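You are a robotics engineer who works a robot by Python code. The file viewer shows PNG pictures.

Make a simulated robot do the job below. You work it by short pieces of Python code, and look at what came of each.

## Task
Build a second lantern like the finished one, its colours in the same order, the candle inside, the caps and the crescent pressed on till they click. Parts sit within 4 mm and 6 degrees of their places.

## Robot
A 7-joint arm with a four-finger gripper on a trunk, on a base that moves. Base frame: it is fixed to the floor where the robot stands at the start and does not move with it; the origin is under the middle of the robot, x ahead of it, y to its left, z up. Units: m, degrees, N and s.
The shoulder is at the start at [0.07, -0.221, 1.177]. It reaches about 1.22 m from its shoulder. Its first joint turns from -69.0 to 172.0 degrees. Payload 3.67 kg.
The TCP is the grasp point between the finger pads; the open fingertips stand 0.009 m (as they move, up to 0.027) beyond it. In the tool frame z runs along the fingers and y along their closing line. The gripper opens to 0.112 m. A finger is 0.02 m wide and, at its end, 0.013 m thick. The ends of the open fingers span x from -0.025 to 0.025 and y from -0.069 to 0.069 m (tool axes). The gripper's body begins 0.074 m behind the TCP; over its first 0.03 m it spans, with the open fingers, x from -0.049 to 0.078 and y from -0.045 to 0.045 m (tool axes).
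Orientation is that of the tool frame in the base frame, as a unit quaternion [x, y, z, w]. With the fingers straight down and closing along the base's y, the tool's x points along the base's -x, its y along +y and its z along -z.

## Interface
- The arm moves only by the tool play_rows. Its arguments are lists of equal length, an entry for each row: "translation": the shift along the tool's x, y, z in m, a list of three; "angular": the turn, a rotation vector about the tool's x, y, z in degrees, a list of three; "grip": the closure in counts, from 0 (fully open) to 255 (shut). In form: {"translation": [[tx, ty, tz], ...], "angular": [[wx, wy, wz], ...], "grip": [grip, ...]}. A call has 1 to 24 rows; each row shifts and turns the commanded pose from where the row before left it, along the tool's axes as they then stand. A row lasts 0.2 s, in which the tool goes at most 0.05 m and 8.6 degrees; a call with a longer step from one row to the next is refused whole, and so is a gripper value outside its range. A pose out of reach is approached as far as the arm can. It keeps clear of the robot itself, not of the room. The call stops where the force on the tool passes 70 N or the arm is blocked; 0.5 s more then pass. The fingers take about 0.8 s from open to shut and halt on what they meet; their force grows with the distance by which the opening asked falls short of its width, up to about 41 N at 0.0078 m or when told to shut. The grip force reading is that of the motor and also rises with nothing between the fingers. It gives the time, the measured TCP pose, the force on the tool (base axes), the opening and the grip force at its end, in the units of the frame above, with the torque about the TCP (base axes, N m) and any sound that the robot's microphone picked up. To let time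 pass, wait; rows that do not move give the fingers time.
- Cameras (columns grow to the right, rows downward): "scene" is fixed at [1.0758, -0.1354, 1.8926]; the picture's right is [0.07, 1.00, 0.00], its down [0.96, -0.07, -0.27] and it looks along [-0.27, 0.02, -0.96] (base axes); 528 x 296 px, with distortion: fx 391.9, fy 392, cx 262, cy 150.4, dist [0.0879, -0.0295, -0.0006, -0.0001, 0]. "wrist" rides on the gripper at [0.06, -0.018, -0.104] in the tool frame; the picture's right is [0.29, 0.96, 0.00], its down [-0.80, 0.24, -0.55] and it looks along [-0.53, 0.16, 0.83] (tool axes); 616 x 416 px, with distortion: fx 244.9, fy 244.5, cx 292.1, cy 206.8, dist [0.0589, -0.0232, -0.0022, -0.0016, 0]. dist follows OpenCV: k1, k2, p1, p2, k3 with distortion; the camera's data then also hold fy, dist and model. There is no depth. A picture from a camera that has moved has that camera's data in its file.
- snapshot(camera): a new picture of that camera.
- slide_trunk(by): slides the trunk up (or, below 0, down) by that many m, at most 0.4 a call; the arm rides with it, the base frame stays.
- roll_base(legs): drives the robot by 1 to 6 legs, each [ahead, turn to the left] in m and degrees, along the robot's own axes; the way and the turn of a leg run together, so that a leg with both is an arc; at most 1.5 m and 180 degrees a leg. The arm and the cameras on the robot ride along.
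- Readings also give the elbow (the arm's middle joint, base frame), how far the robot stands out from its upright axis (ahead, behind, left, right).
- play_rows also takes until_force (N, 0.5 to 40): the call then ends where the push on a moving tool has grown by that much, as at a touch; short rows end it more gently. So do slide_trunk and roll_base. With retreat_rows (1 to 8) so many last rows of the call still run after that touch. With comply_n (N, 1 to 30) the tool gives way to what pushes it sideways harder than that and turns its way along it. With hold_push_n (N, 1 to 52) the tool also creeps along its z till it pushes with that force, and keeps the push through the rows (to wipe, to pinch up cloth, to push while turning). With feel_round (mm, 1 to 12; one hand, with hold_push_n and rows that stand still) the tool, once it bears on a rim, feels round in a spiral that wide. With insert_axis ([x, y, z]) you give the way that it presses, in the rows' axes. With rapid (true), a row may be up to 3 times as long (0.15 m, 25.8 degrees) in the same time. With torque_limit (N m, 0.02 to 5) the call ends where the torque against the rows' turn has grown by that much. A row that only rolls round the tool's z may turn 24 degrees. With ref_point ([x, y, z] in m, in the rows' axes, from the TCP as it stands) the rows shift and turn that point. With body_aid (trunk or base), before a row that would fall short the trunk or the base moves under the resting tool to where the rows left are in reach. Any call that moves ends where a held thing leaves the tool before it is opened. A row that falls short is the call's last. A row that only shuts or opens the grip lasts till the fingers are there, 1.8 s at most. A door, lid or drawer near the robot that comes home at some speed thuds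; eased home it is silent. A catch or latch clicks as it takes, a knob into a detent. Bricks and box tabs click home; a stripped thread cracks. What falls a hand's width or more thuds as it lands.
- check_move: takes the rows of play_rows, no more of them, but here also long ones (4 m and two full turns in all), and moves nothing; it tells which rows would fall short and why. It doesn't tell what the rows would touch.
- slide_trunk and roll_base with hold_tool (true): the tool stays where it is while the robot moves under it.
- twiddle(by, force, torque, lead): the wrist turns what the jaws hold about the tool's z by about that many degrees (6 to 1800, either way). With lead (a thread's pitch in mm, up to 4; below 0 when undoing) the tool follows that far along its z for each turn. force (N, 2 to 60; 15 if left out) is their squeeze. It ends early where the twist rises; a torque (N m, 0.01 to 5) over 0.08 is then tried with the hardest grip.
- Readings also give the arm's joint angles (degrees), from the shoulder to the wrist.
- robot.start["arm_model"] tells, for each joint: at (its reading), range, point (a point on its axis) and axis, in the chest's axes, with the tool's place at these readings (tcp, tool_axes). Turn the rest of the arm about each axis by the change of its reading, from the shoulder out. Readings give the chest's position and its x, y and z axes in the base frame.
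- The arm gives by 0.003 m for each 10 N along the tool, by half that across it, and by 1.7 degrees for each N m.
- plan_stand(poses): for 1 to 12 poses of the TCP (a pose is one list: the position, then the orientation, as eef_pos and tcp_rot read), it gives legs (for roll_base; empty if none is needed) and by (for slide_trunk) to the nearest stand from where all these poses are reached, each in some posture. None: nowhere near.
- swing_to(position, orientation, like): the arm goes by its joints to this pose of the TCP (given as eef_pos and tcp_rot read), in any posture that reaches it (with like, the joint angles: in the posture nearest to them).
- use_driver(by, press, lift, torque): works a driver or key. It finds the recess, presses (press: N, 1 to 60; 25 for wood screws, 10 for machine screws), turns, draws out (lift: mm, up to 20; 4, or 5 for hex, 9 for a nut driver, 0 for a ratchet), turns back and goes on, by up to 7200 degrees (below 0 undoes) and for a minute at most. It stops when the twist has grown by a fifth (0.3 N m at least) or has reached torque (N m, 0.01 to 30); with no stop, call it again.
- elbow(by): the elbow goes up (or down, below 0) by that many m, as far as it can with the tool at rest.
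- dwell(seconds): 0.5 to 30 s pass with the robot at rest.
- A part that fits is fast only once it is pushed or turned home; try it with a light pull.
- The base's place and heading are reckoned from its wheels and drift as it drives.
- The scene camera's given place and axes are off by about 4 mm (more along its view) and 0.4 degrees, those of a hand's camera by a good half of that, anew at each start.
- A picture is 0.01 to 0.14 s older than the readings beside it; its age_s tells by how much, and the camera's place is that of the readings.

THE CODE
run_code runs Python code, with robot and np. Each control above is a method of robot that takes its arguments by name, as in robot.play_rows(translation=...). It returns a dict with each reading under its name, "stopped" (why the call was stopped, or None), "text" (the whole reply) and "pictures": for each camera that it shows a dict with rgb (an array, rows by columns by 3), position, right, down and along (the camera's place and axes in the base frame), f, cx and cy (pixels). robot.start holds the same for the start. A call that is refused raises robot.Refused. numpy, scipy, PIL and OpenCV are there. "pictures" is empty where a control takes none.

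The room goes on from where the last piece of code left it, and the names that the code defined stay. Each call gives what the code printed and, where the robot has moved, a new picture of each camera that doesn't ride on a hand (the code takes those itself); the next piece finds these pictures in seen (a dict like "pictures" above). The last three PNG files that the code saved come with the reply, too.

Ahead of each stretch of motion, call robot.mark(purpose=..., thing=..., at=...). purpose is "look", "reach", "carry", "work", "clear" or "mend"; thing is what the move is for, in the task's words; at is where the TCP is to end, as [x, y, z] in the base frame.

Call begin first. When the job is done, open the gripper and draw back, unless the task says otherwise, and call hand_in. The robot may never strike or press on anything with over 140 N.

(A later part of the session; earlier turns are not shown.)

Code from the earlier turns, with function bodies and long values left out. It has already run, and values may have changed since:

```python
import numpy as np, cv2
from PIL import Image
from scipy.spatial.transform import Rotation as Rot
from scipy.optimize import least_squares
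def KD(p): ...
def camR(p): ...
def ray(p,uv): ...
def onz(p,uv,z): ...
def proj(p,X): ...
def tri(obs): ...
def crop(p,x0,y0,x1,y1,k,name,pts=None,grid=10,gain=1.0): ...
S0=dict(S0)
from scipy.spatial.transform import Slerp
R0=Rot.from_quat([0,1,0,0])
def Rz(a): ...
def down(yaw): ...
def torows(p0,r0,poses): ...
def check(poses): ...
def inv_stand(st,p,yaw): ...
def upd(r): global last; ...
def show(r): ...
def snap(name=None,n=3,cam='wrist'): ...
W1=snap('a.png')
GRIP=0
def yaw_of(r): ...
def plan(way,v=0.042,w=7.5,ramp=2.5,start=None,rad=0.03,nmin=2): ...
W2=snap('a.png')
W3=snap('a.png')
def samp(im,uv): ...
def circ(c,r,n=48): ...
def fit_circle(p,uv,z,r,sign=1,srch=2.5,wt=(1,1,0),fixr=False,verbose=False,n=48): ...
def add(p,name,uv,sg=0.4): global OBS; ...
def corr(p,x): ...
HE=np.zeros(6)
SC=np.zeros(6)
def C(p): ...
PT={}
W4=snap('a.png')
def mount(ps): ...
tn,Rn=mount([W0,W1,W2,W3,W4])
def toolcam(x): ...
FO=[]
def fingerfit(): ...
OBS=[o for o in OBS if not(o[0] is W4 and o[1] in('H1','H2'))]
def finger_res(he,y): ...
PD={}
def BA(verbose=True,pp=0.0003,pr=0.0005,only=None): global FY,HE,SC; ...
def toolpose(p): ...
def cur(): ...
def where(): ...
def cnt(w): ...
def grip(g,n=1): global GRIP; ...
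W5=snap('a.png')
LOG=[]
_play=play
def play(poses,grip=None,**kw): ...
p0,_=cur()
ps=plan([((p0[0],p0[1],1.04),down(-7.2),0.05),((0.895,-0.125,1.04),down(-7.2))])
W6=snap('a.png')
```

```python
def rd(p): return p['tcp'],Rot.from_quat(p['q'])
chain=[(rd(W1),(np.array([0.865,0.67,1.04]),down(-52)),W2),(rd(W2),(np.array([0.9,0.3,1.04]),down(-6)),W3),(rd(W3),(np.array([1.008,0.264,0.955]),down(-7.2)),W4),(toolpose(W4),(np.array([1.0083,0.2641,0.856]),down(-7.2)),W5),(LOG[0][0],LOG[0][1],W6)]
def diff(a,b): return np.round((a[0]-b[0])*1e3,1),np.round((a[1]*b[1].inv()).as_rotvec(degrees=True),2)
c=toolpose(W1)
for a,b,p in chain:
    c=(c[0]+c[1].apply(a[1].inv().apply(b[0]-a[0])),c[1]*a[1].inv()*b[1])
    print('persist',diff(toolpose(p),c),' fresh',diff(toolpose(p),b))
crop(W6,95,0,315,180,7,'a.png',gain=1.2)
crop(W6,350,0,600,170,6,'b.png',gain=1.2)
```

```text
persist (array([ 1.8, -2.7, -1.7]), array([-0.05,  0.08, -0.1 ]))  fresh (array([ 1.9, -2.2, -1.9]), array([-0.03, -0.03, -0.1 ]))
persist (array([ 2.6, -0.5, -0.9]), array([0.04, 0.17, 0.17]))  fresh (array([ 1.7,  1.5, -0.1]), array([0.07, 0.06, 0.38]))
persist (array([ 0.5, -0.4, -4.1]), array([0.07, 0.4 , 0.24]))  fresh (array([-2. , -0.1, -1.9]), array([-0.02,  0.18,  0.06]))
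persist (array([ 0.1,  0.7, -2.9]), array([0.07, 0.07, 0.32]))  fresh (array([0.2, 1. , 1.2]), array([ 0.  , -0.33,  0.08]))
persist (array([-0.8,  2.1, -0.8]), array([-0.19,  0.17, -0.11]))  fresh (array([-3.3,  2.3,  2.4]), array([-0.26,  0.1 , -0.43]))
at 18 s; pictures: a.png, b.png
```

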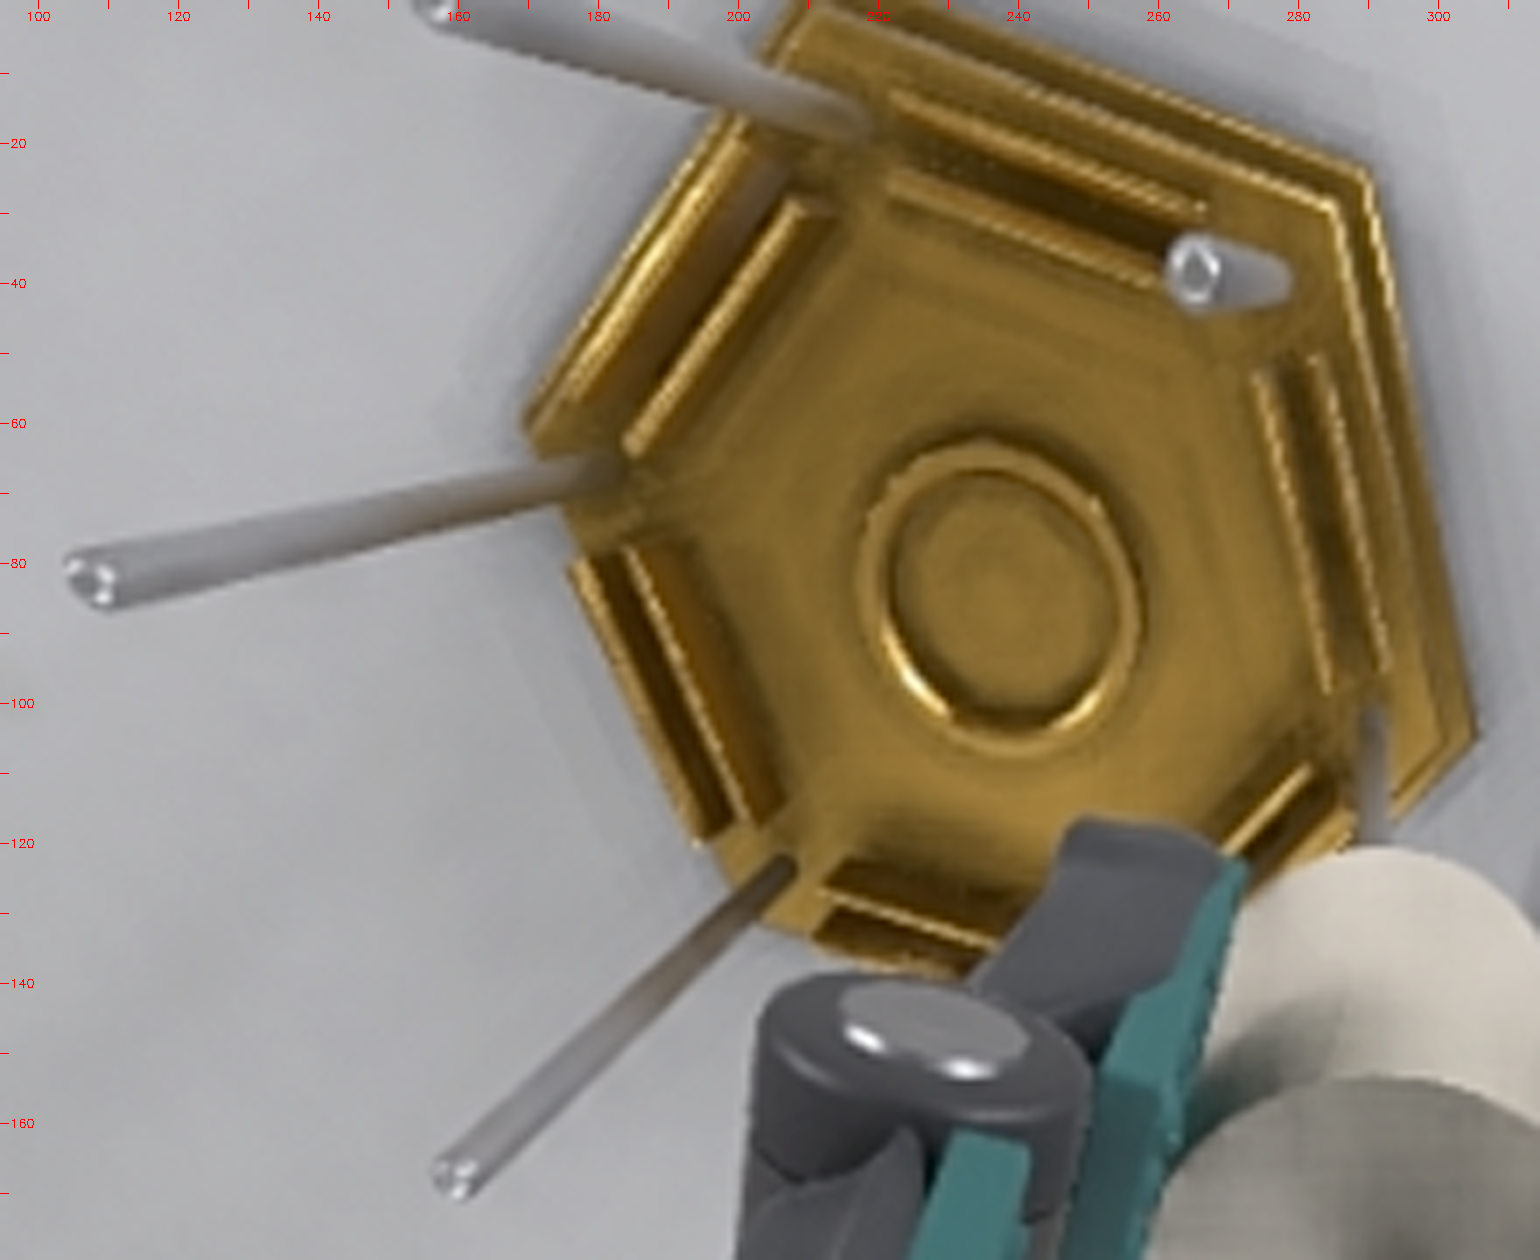

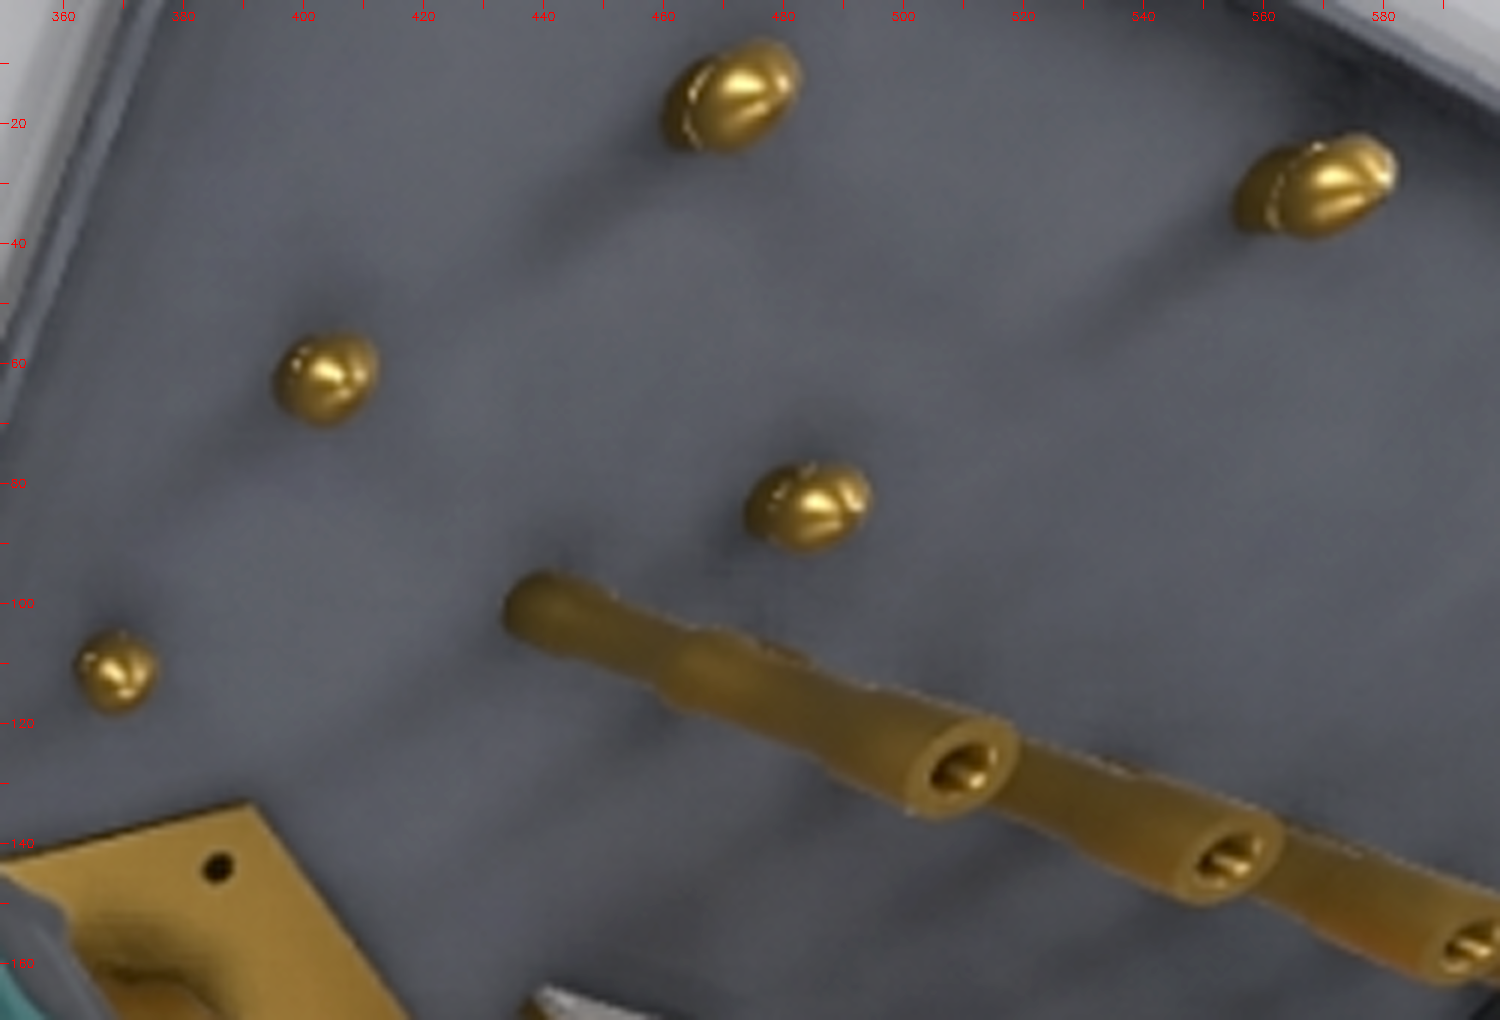

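```python
c6=C(W6)
# rods by angle: R0 +24, R1 +84, R2 +144, R3 -156, R4 -96, R5 -36
for k,uv in {0:(252,205.3),1:(267,182.5),2:(254.6,159.3),3:(227.3,157.6),4:(211.8,180.2),5:(223.7,204.7)}.items(): add(S0,'R%d'%k,uv,.6)
for k,uv in {2:(265,38),3:(156.3,0.5),4:(107.3,82.3),5:(159.5,167.5)}.items(): add(W6,'R%d'%k,uv,.4)
for k,uv in {0:(385.6,143.8),1:(408.3,174.3)}.items():
    q,rr,e=fit_circle(c6,uv,0.79,0.0036,sign=-1,srch=2);add(W6,'H%d'%k,q,0.25)
add(W6,'T0',(509.6,127),.4);add(W6,'T1',(553.5,142),.4)
add(W6,'F0a',(450,259),.8);add(W6,'F0b',(482.5,265.5),.8)
BA(only='RHT')
c6=C(W6);cS=C(S0)
for h in (0.94,0.945,0.95):
    X=onz(c6,[(265,38),(156.3,0.5),(107.3,82.3),(159.5,167.5)],h);print(h,np.linalg.norm(np.diff(X,axis=0),axis=1),np.linalg.norm(X[0]-X[3]),(X[0]+X[3])/2)
for z in (0.8,0.805,0.81):
    q,rr,e=fit_circle(c6,(237,85),z,0.0215,sign=-1,srch=2);q2,r2,e2=fit_circle(c6,(237,85),z,0.0265,sign=1,srch=2);print(z,onz(c6,q,z),rr,e,onz(c6,q2,z),r2,e2)
    X=onz(c6,[(290.5,102),(276.5,39.5),(217,17.5),(182.5,66.5),(206.3,123.3)],z);print('feet',np.linalg.norm(np.diff(X,axis=0),axis=1),(X[0]+X[3])/2,(X[1]+X[4])/2)
# candle in the hand
tc=toolcam(HE);p6=dict(tc);p6['rgb']=W6['rgb']
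for z in (0.008,0.011,0.014):
    q,rr,e=fit_circle(p6,(292,184),z,0.019,sign=-1,srch=2);print(z,onz(p6,q,z),rr,e)
```

```text
chi2 59.52097322416245 dof 127
HE [-0.3082  0.6248  0.4678  1.7404  5.6733 -0.0937] sd [0.1761 0.3888 1.136  1.9228 1.228  0.9734]
SC [-8.4214  0.3974 -3.0186  2.194  -4.4258 14.2561] FY [24.9156  5.2586 44.9229  9.005   0.9162  1.6076 25.2945  0.9865  1.6832]
pic shifts [[-0.3, -0.4, 0.2, 0.4, -0.3, -0.0], [0.1, -0.3, -0.1, 0.2, 0.0, 0.1], [-0.0, 0.0, -0.0, 0.0, -0.0, 0.0], [0.0, 0.2, 0.0, -0.2, 0.1, -0.2], [0.2, 0.2, -0.2, -0.1, 0.3, 0.2]]
H0 [0.9291 0.0246 0.7901] [0.7 0.5 1.1] [[-0.2, -0.3], [-0.0, -0.3], [0.0, 0.0], [0.2, 0.2]]
H1 [0.9702 0.0785 0.7908] [0.7 0.7 1.6] [[-0.3, -0.4], [0.1, 0.0], [0.3, 0.2]]
H2 [1.0375 0.0703 0.7899] [0.7 0.6 1.2] [[-0.1, -0.4], [-0.0, 0.0], [0.1, 0.4]]
H3 [1.064  0.0075 0.7896] [0.7 0.6 1.2] [[-0.1, -0.4], [-0.1, -0.1], [0.1, 0.5]]
H4 [ 1.0231 -0.0466  0.7881] [0.8 0.8 8.3] [[-0.2, -0.3], [-0.0, -0.0]]
H5 [ 0.9554 -0.0382  0.79  ] [0.7 0.6 1.2] [[-0.2, -0.4], [0.0, -0.3], [0.1, 0.0]]
R2 [ 0.83   -0.1511  0.941 ] [0.6 0.7 6.5] [[-0.4, -0.1], [0.5, 0.2]]
R3 [ 0.823  -0.2171  0.9489] [0.7 1.9 4.6] [[0.2, 0.3], [0.4, 0.2]]
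R4 [ 0.8757 -0.2592  0.9461] [0.9 1.8 2.9] [[-0.0, -0.0], [0.3, 0.2]]
R5 [ 0.9384 -0.2329  0.945 ] [1.4 1.2 2.5] [[0.2, 0.1], [0.2, 0.2]]
T0 [0.8621 0.0742 0.9149] [0.6 0.6 1.3] [[-0.5, -0.4], [-0.0, -0.2], [0.6, 0.3]]
T1 [0.8688 0.1233 0.9156] [0.6 0.4 1.1] [[-0.6, -0.4], [0.0, -0.7], [-0.1, -0.1], [0.9, 0.7]]
T2 [0.8751 0.1729 0.9158] [0.6 0.4 1.1] [[-0.5, -0.3], [0.0, -0.5], [-0.0, -0.0]]
T3 [0.8814 0.2224 0.916 ] [0.6 0.4 1.2] [[-0.4, -0.3], [0.0, -0.5], [-0.1, 0.0]]
T4 [0.8875 0.272  0.9167] [0.7 0.4 1.8] [[0.1, -0.4], [0.0, 0.1]]
T5 [0.8937 0.3215 0.9162] [0.9 0.6 3. ] [[0.1, -0.4], [0.0, 0.0]]
0.94 [0.0699 0.0686 0.0697] 0.13915483272824636 [ 0.8854 -0.1935  0.94  ]
0.945 [0.0683 0.0669 0.068 ] 0.13579126146233944 [ 0.884  -0.1921  0.945 ]
0.95 [0.0666 0.0653 0.0663] 0.13242769019643244 [ 0.8827 -0.1906  0.95  ]
0.8 [ 0.8848 -0.1934  0.8   ] 0.02083206040074738 0.27516177273384745 [ 0.8855 -0.1938  0.8   ] 0.024892966036094404 0.17292473838216083
feet [0.0676 0.0673 0.0681 0.0676] [ 0.8839 -0.1919  0.8   ] [ 0.884  -0.1923  0.8   ]
0.805 [ 0.884  -0.1926  0.805 ] 0.02053353890427186 0.27494782547241775 [ 0.8847 -0.1929  0.805 ] 0.024531523796143827 0.1767410666637962
feet [0.0667 0.0663 0.0671 0.0666] [ 0.8831 -0.191   0.805 ] [ 0.8833 -0.1915  0.805 ]
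0.81 [ 0.8831 -0.1917  0.81  ] 0.020226014864517052 0.27469845424860156 [ 0.8839 -0.1921  0.81  ] 0.02417687176380258 0.1765639250919917
feet [0.0657 0.0654 0.0661 0.0656] [ 0.8823 -0.1902  0.81  ] [ 0.8825 -0.1906  0.81  ]
0.008 [ 0.0025 -0.0005  0.008 ] 0.019128018187291877 0.22706421359670448
0.011 [ 0.0004 -0.0003  0.011 ] 0.019114849273980217 0.19049184400376457
0.014 [ 0.0003 -0.      0.014 ] 0.01919734660899048 0.27238881877666005
at 18 s; pictures: none, as the robot has not moved
```

```python
CMD=[c[0]+np.array([0.0003,0.0005,-0.0017]),Rot.from_rotvec([0,0.15,0.08],degrees=True)*c[1]]
def play(poses,grip=None,start=None,gain=0.35,quiet=False,**kw):
    """poses are played from start (default: my estimate of the commanded pose)"""
    global GRIP,CMD
    st=start or tuple(CMD)
    if grip is None: g=[GRIP]*len(poses)
    elif np.isscalar(grip): g=[int(grip)]*len(poses)
    else: g=[int(x) for x in grip]
    T,A=torows(*st,poses);n=len(T);k=int(np.ceil(n/24));m0=cur()
    for idx in np.array_split(np.arange(n),k):
        r=upd(robot.play_rows(translation=[T[i] for i in idx],angular=[A[i] for i in idx],grip=[g[i] for i in idx],**kw));GRIP=g[idx[-1]]
        if r['stopped']: break
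    show(r);m=where()
    c=(CMD[0]+CMD[1].apply(st[1].inv().apply(poses[-1][0]-st[0])),CMD[1]*st[1].inv()*poses[-1][1])
    print('  vs commanded',*diff(m,c),'joints',r['joint angles'],'chest z',r['chest position'][2])
    LOG.append((m0,c,m,r['stopped'],r['joint angles']))
    if r['stopped'] or any(x in kw for x in('hold_push_n','comply_n','feel_round')): CMD=list(m)
    else: CMD=[c[0]+gain*(m[0]-c[0]),Rot.from_rotvec(gain*(m[1]*c[1].inv()).as_rotvec())*c[1]]
    return r
def go(way,grip=None,gain=0.35,**kw):
    pk={k:kw.pop(k) for k in list(kw) if k in('v','w','ramp','rad','nmin')}
    ps=plan(way,start=tuple(CMD),**pk)
    if callable(grip): grip=grip(ps)
    return play(ps,grip,gain=gain,**kw)
BC=np.array([0.884,-0.192])
r=go([((*BC,1.035),down(-7.2),0.02),((*BC,0.892),down(-7.2))],v=0.03)
W7=snap('a.png')
```

```text
t 21.2 p [0.8848, -0.1924, 0.8951] rpy [-0.12  0.11 -7.  ] F [-0.3, 0.0, 0.1] T [-0.03, 0.03, 0.0] w 0.0362 gf 23.7 stop None ["joints allow a turn about the tool's z of: [230.0, -230.0]"]
tool [ 0.8848 -0.1915  0.8938] rpy [-0.14 -0.   -7.1 ]
  vs commanded [0.8 0.5 1.8] [-0.14  0.02  0.1 ] joints [152.6, 31.3, -27.7, 121.1, -30.8, -22.6, 26.4] chest z 1.178
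pic 6
at 21 s; pictures: scene, a.png
```

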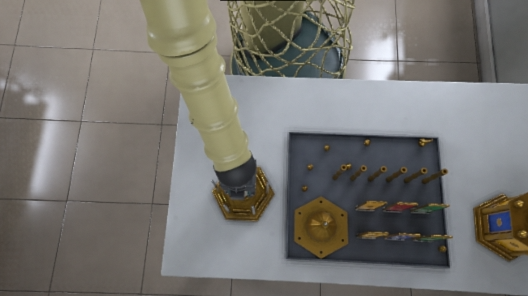

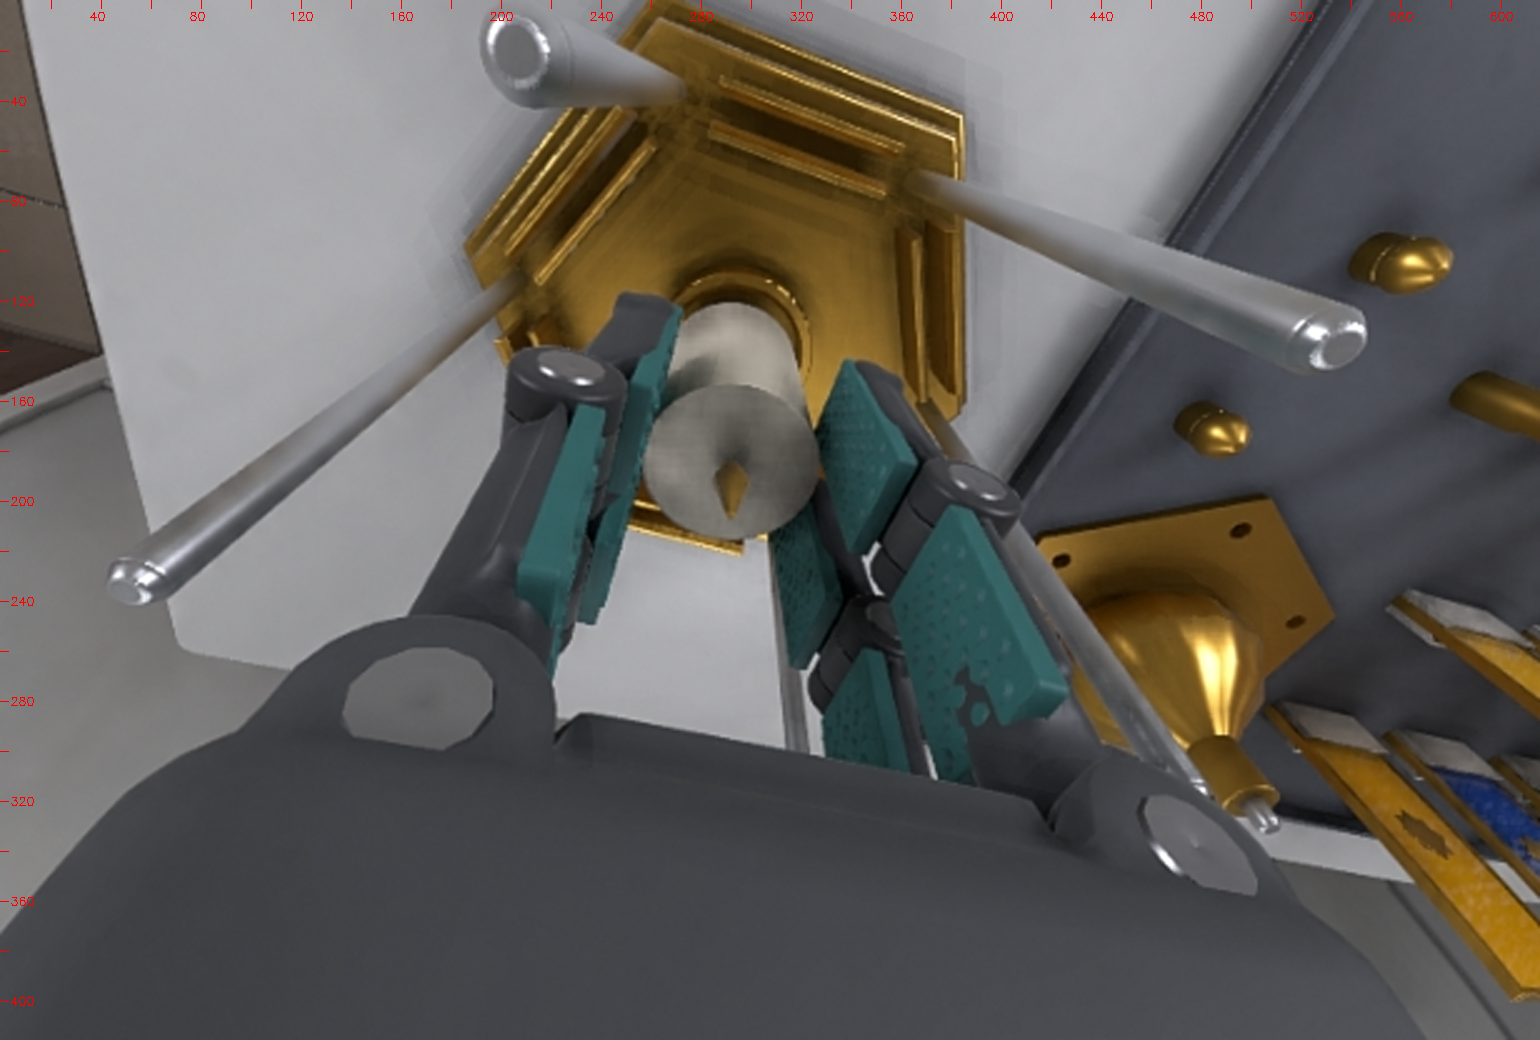

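```python
def multi(p,boxes,k,name,pts=None,gain=1.2):
    ims=[]
    for b in boxes:
        crop(p,*b,k,'/tmp/t.png',pts=pts,gain=gain,grid=5);ims.append(np.array(Image.open('/tmp/t.png')))
    h=max(i.shape[0] for i in ims)
    Image.fromarray(np.hstack([np.pad(i,((0,h-i.shape[0]),(0,4),(0,0))) for i in ims])).save(name)
c7=C(W7)
pts=[]
for k,uv in {3:(205.5,20.3),2:(535,137),4:(52.5,234)}.items():
    q,rr,e=fit_circle(c7,uv,0.946,0.002,sign=-1,srch=2.5,wt=(1,1,1));print(k,q,rr,e,onz(c7,q,.946));pts+=[q]+list(proj(c7,circ(onz(c7,q,.946),rr,16)))
multi(W7,[(185,0,235,50),(505,112,555,162),(32,208,82,258)],10,'a.png',pts=pts)
multi(W7,[(255,95,335,165),(465,295,525,345)],11,'b.png',pts=np.vstack([proj(c7,circ([*BC,z],r,36)) for z,r in((0.806,0.0245),(0.806,0.0205))]))
```

```text
3 [204.3944  22.2228] 0.0021143259628743014 0.3958602461008276 [ 0.8219 -0.2174  0.946 ]
2 [534.5723 137.6742] 0.0018326670270326444 0.2639954405369024 [ 0.8301 -0.1495  0.946 ]
4 [ 52.2276 234.8195] 0.0015706500703523071 0.28565919810879226 [ 0.8755 -0.2578  0.946 ]
at 21 s; pictures: a.png, t.png, b.png
```

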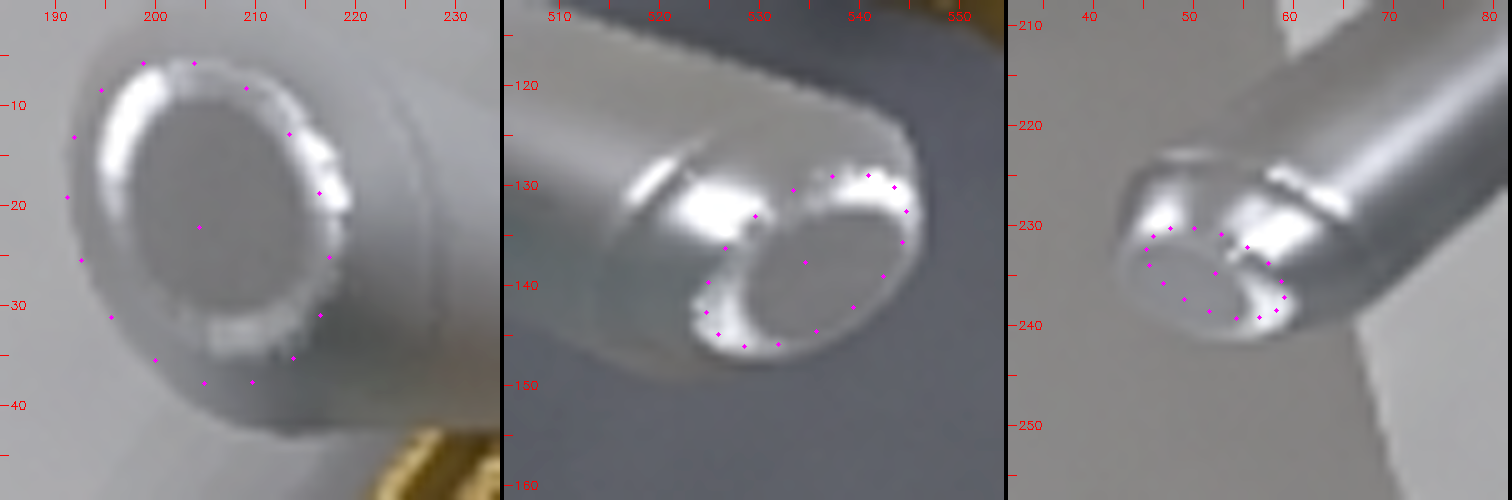

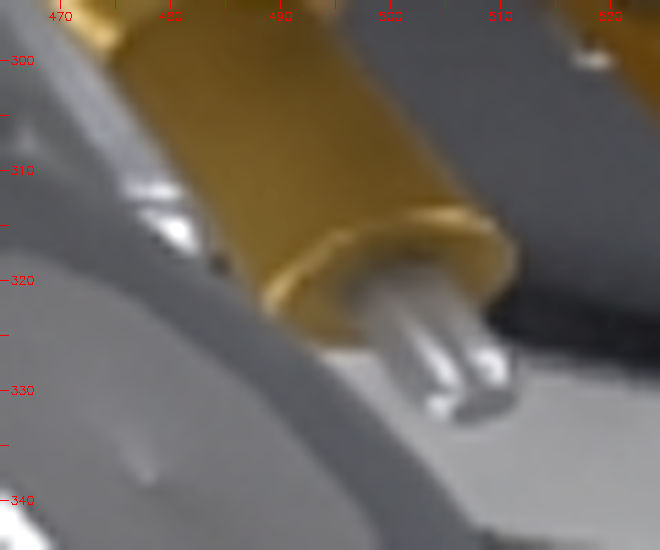

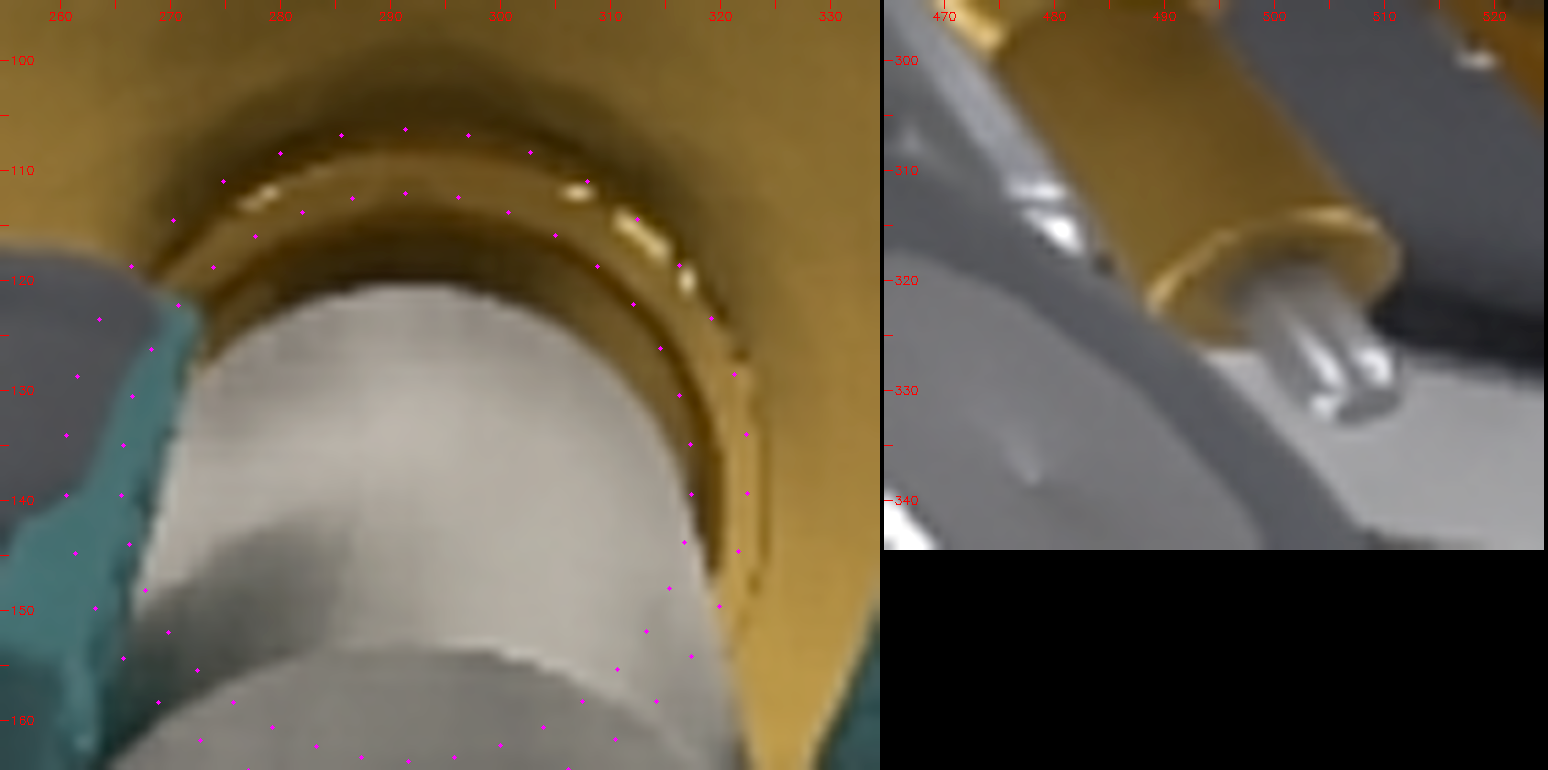

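```python
def multi(p,boxes,k,name,pts=None,gain=1.2):
    ims=[]
    for b in boxes:
        crop(p,*b,k,'t.bmp',pts=pts,gain=gain,grid=5);ims.append(np.array(Image.open('t.bmp')))
    h=max(i.shape[0] for i in ims)
    Image.fromarray(np.hstack([np.pad(i,((0,h-i.shape[0]),(0,4),(0,0))) for i in ims])).save(name)
for k,uv in {3:(206.2,19.8),2:(536.2,139),4:(49.6,235.7)}.items(): add(W7,'R%d'%k,uv,.4)
for k,uv in {5:(424.3,224),0:(496,211.5),1:(518,248)}.items():
    q,rr,e=fit_circle(c7,uv,0.79,0.0036,sign=-1,srch=2);print(q,rr,e);add(W7,'H%d'%k,q,0.3)
add(W7,'top',(508,331.3),.6);add(W1,'top',(336.7,96.3),.5);add(S0,'top',(325.3,223.7),.5)
BA(only='RHt')
def hexfit(P,ks):
    def f(x): return np.concatenate([P[i][:2]-x[:2]-x[2]*np.array([np.cos(x[3]+k*np.pi/3),np.sin(x[3]+k*np.pi/3)]) for i,k in enumerate(ks)])
    o=least_squares(f,[*np.mean(P,0)[:2],.0675,0.4]);return o.x[:2],o.x[2],np.degrees(o.x[3]),np.abs(o.fun).max()
print(hexfit([PT['R%d'%k] for k in (2,3,4,5)],(2,3,4,5)))
print(hexfit([PT['H%d'%k] for k in (0,1,2,3,5)],(0,-1,-2,-3,-5)))
c7=C(W7)
for z in (0.799,0.802):
  X=onz(c7,[(364,71),(270,36),(206,115)],z);print(z,X,hexfit(X,(2,3,4)))
where()
```

```text
[424.0354 223.9796] 0.003722734407028478 0.11124143557432108
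[495.8563 211.7724] 0.003797007628116865 0.10831785051194343
[517.7755 248.3653] 0.0037719666811946067 0.09971200941488989
chi2 84.38323724314895 dof 142
HE [-0.3478  0.6475  0.8074  2.0416  5.9946  0.3359] sd [0.1577 0.3579 1.0767 1.5407 1.0911 0.7485]
SC [-8.4788 -1.3612 -1.6214  0.6713 -3.7665 15.4008] FY [24.8513  5.2424 44.8445  8.991   0.7651  1.5735 25.2478  0.915   1.6552]
pic shifts [[-0.2, -0.3, 0.2, 0.3, -0.3, -0.0], [0.0, -0.2, -0.1, 0.1, -0.0, 0.0], [-0.0, -0.0, -0.0, 0.0, -0.0, 0.0], [0.0, 0.2, -0.0, -0.2, 0.1, -0.2], [0.6, 0.1, -0.1, -0.1, 0.3, 0.4], [-0.3, 0.1, -0.0, 0.0, 0.0, -0.1]]
H0 [0.929  0.025  0.7901] [0.6 0.4 1.1] [[-0.1, -0.2], [-0.1, -0.3], [0.0, 0.0], [0.4, 0.1], [-0.3, 0.1]]
H1 [0.9702 0.079  0.7902] [0.6 0.5 1.2] [[-0.3, -0.2], [0.1, 0.0], [0.4, 0.1], [-0.1, 0.0]]
H2 [1.0375 0.0706 0.7897] [0.6 0.5 1.2] [[-0.1, -0.4], [-0.0, 0.0], [0.1, 0.4]]
H3 [1.0639 0.0078 0.7894] [0.6 0.6 1.1] [[-0.1, -0.3], [-0.1, -0.1], [0.1, 0.4]]
H4 [ 1.023  -0.0463  0.7892] [0.7 0.8 8.3] [[-0.2, -0.2], [-0.0, -0.0]]
H5 [ 0.9554 -0.0378  0.79  ] [0.6 0.5 1.1] [[-0.2, -0.3], [-0.1, -0.2], [0.0, 0.1], [-0.2, -0.1]]
R2 [ 0.8304 -0.1502  0.9468] [0.5 0.4 1.1] [[-0.3, -0.4], [0.8, 0.9], [-1.1, 0.1]]
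R3 [ 0.8219 -0.2172  0.9465] [0.5 0.7 2.4] [[-0.0, 0.2], [1.4, -2.1], [-1.9, 0.5]]
R4 [ 0.8754 -0.258   0.9465] [0.7 0.6 1.1] [[0.1, 0.0], [1.1, 0.1], [-1.3, 0.3]]
R5 [ 0.938  -0.2321  0.9452] [1.2 1.1 2.3] [[0.3, 0.1], [0.7, 0.1]]
top [0.9965 0.0159 0.8771] [0.7 0.7 1.2] [[-0.4, 0.1], [-0.1, -0.0], [-0.3, -0.4]]
tr2 [1.1271 0.3373 0.7925] [1.8 1.1 2.9] [[0.0, -0.1], [-0.0, 0.0]]
tr3 [ 1.0724 -0.0878  0.7952] [1.5 0.9 9.9] [[-0.2, -0.2], [-0.1, -0.1]]
(array([ 0.8841, -0.1911]), np.float64(0.06753191754177015), np.float64(22.675562387363378), np.float64(0.00012031269207406561))
(array([0.9965, 0.0164]), np.float64(-0.06796631772989249), np.float64(-7.199902862385058), np.float64(8.059402002024568e-05))
0.799 [[ 0.8303 -0.1494  0.799 ]
 [ 0.8218 -0.2168  0.799 ]
 [ 0.8792 -0.2594  0.799 ]] (array([ 0.8863, -0.1899]), np.float64(0.06959783849533793), np.float64(23.646530485480643), np.float64(0.0010599808763206223))
0.802 [[ 0.8301 -0.1502  0.802 ]
 [ 0.8218 -0.2166  0.802 ]
 [ 0.8784 -0.2586  0.802 ]] (array([ 0.8853, -0.1901]), np.float64(0.06854802431303864), np.float64(23.64652956722145), np.float64(0.0010439906041776574))
tool [ 0.8848 -0.1915  0.8938] rpy [-0.14 -0.   -7.1 ]
at 21 s; pictures: none, as the robot has not moved
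```

```python
def nudge(d,n=None,step=0.005,rot=None,grip=None,**kw):
    """shift by d (base axes) from where the tool is, in even rows"""
    p,R=cur();d=np.array(d,float);n=n or max(1,int(np.ceil(np.linalg.norm(d)/step)))
    sp=Slerp([0,1],Rot.concatenate([R,rot if rot is not None else R]))
    return play([(p+d*(i+1)/n,sp((i+1)/n)) for i in range(n)],grip,start=(p,R),**kw)
def via(pts,step=0.005,rot=None,grip=None,**kw):
    """absolute points, from the measured pose; the turn is made on the first leg"""
    p,R=cur();ps=[];a=p;R1=rot if rot is not None else R
    for j,b in enumerate(pts):
        b=np.array(b,float);n=max(1,int(np.ceil(np.linalg.norm(b-a)/step-1e-6)));sp=Slerp([0,1],Rot.concatenate([R if j==0 else R1,R1]))
        ps+=[(a+(b-a)*(i+1)/n,sp((i+1)/n)) for i in range(n)];a=b
    return play(ps,grip,start=(p,R),**kw)
r=via([(0.8848,-0.1908,0.888),(0.8848,-0.1908,0.866)],step=0.004,until_force=4)
W8=snap('a.png')
```

```text
t 23.4 p [0.8845, -0.1921, 0.8737] rpy [-0.01  0.11 -7.22] F [0.5, -0.1, -0.8] T [-0.01, 0.0, -0.02] w 0.0362 gf 23.6 stop stopped in row 8: the force on the tool changed by as much as was asked; the commanded pose now lies on the row's line, as far along as the tool got ["joints allow a turn about the tool's z of: [230.0, -230.0]", "stopped in row 8: the force on the tool changed by as much as was asked; the commanded pose now lies on the row's line, as far along as the tool got"]
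tool [ 0.8842 -0.1907  0.8731] rpy [-0.08  0.14 -7.18]
  vs commanded [-0.1  0.4  8.2] [-0.02  0.14 -0.01] joints [150.0, 32.2, -27.0, 120.7, -32.1, -20.5, 27.8] chest z 1.1776
pic 7
at 23 s; pictures: scene, a.png
```

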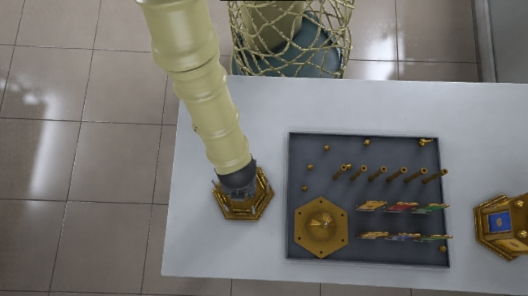

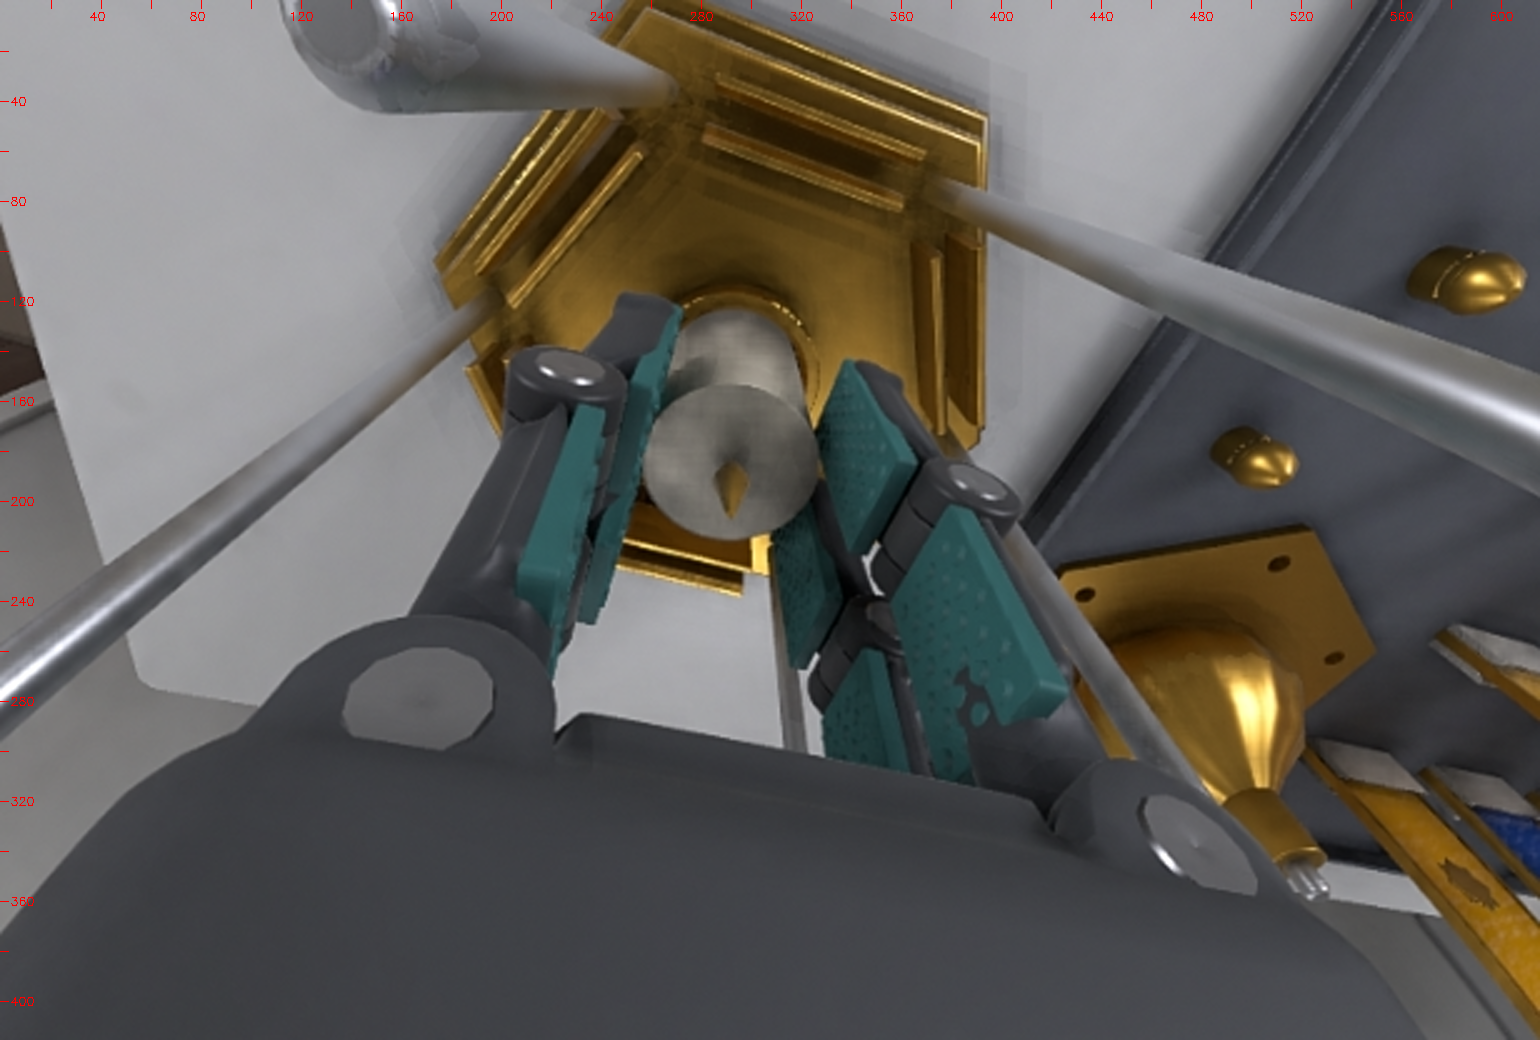

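```python
def play(poses,grip=None,start=None,gain=0.35,**kw):
    global GRIP,CMD
    st=start or tuple(CMD)
    if grip is None: g=[GRIP]*len(poses)
    elif np.isscalar(grip): g=[int(grip)]*len(poses)
    else: g=[int(x) for x in grip]
    T,A=torows(*st,poses);n=len(T);k=int(np.ceil(n/24));m0=cur()
    for idx in np.array_split(np.arange(n),k):
        r=upd(robot.play_rows(translation=[T[i] for i in idx],angular=[A[i] for i in idx],grip=[g[i] for i in idx],**kw));GRIP=g[idx[-1]]
        if r['stopped']: break
    show(r);m=where()
    path=[tuple(CMD)]+[(CMD[0]+CMD[1].apply(st[1].inv().apply(p-st[0])),CMD[1]*st[1].inv()*R) for p,R in poses]
    c=path[-1]
    if r['stopped']:
        best=None
        for a,b in zip(path[:-1],path[1:]):
            d=b[0]-a[0];t=np.clip((m[0]-a[0])@d/max(d@d,1e-12),0,1);q=a[0]+t*d;e=np.linalg.norm(q-m[0])
            if best is None or e<best[0]: best=(e,q,b[1])
        c=best[1:]
    print('  vs commanded',*diff(m,c),'joints',r['joint angles'])
    LOG.append((m0,c,m,r['stopped'],r['joint angles']))
    if any(x in kw for x in('hold_push_n','comply_n','feel_round')): CMD=list(m)
    else: CMD=[c[0]+gain*(m[0]-c[0]),Rot.from_rotvec(gain*(m[1]*c[1].inv()).as_rotvec())*c[1]]
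    return r
def show(r):
    extra=[l for l in r['text'].split('\n') if not l.split(':')[0] in ('time_s','eef_pos','tcp_rot','force','ft_torque','grip_width','grasp_force','joint angles','elbow','trunk travel left (down, up)','robot x, y, heading','stands out','chest position','chest axes') and not l.startswith('joints allow')]
    print('t',r['time_s'],'F',r['force'],'T',r['ft_torque'],'w',r['grip_width'],'gf',r['grasp_force'],extra)
robot.mark(purpose='clear',thing='the candle',at=[0.884,-0.191,0.99])
grip(cnt(0.048))
robot.mark(purpose='reach',thing='the first pillar',at=[0.862,0.074,0.92])
T0=PT['T0'];x,y=CMD[0][:2]
def gsw(g0,g1,cond):
    def f(ps):
        k=next(i for i,(p,R) in enumerate(ps) if cond(p));return [g0]*k+[g1]*(len(ps)-k)
    return f
r=go([((x,y,1.0),down(-7.2),0.025),((T0[0],T0[1]-0.01,1.0),down(-7.2),0.04),((T0[0],T0[1],0.955),down(-7.2))],grip=gsw(GRIP,cnt(0.03),lambda p:p[2]>0.98))
W9=snap('a.png')
```

```text
t 24.0 F [0.2, -0.2, 1.2] T [-0.02, -0.02, -0.03] w 0.047 gf 0.1 ['mean force: [-0.05, -0.12, -0.13]']
t 27.2 F [-0.7, -0.5, -0.3] T [0.0, 0.02, 0.0] w 0.0291 gf 0.0 []
tool [0.8646 0.0764 0.9559] rpy [ 0.09 -0.03 -7.19]
  vs commanded [2.4 1.9 0.9] [ 0.09 -0.04  0.01] joints [148.1, 12.2, -4.5, 120.8, -17.5, -27.2, 42.5]
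pic 8
at 27 s; pictures: scene, a.png
```

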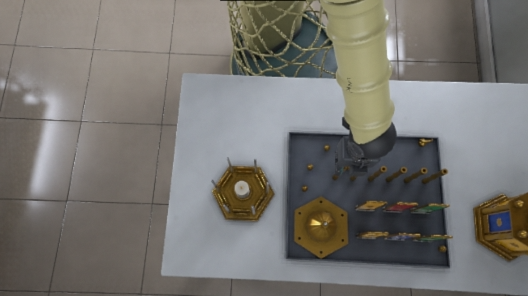

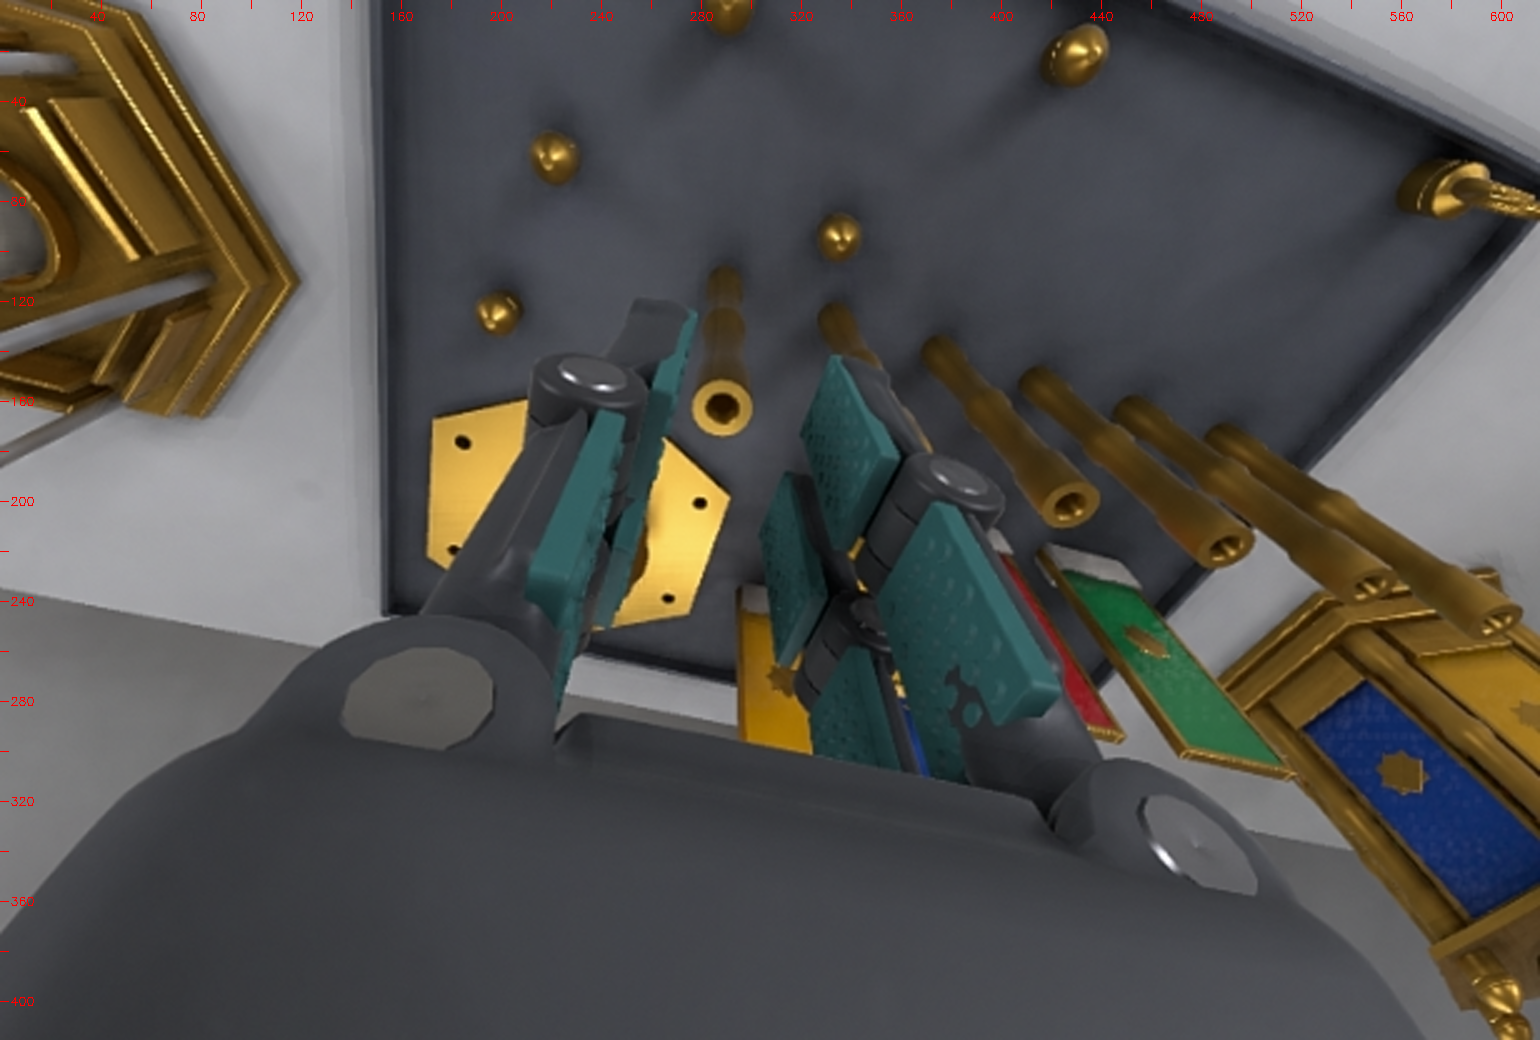

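```python
c9=C(W9)
for k in (0,2,3):
    q,rr,e=fit_circle(c9,proj(c9,PT['T%d'%k]),0.916,0.0075,srch=2.5);print(k,q,onz(c9,q,0.916),PT['T%d'%k],rr,e)
    if e<.2: add(W9,'T%d'%k,q,.25)
for k in (1,2,5):
    q,rr,e=fit_circle(c9,proj(c9,PT['H%d'%k]),0.79,0.0036,sign=-1,srch=2);print(onz(c9,q,.79),PT['H%d'%k],e);add(W9,'H%d'%k,q,0.25)
q,rr,e=fit_circle(c9,proj(c9,PT['T0']),0.916,0.0075,srch=2.5);X=onz(c9,q,0.916)
robot.mark(purpose='reach',thing='the first pillar',at=[X[0],X[1],0.918])
r=via([(X[0],X[1],0.944),(X[0],X[1],0.918)],step=0.013,rot=down(-7.2),grip=cnt(0.022))
W10=snap('a.png')
c=C(W10);q,rr,e=fit_circle(c,proj(c,X),0.916,0.0075,srch=2.5);print(onz(c,q,.916),rr,e)
```

```text
0 [288.4358 163.043 ] [0.8635 0.0741 0.916 ] [0.8622 0.0745 0.9148] 0.007481861761226018 0.09848749730286893
2 [427.799  201.7912] [0.8762 0.1736 0.916 ] [0.8752 0.1731 0.9158] 0.0074965581496863175 0.10088878159228605
3 [487.0687 216.1998] [0.881  0.2202 0.916 ] [0.8815 0.2225 0.916 ] 0.007650204667572276 0.2558339910455643
[0.9714 0.0793 0.79  ] [0.9702 0.079  0.7902] 0.05899322733754363
[1.0389 0.0704 0.79  ] [1.0375 0.0706 0.7897] 0.08260671395541626
[ 0.9563 -0.038   0.79  ] [ 0.9554 -0.0378  0.79  ] 0.08170719481866498
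t 28.4 F [-0.2, 0.2, 0.5] T [0.01, 0.0, 0.05] w 0.0211 gf 0.2 []
tool [0.8619 0.0721 0.9164] rpy [ 0.04  0.04 -7.11]
  vs commanded [ 0.1 -0.7 -1. ] [0.1  0.01 0.1 ] joints [144.1, 12.1, -4.9, 121.0, -17.7, -22.8, 42.4]
pic 9
[0.8629 0.0735 0.916 ] 0.007469964494489654 0.15526948376428062
at 28 s; pictures: scene, a.png
```

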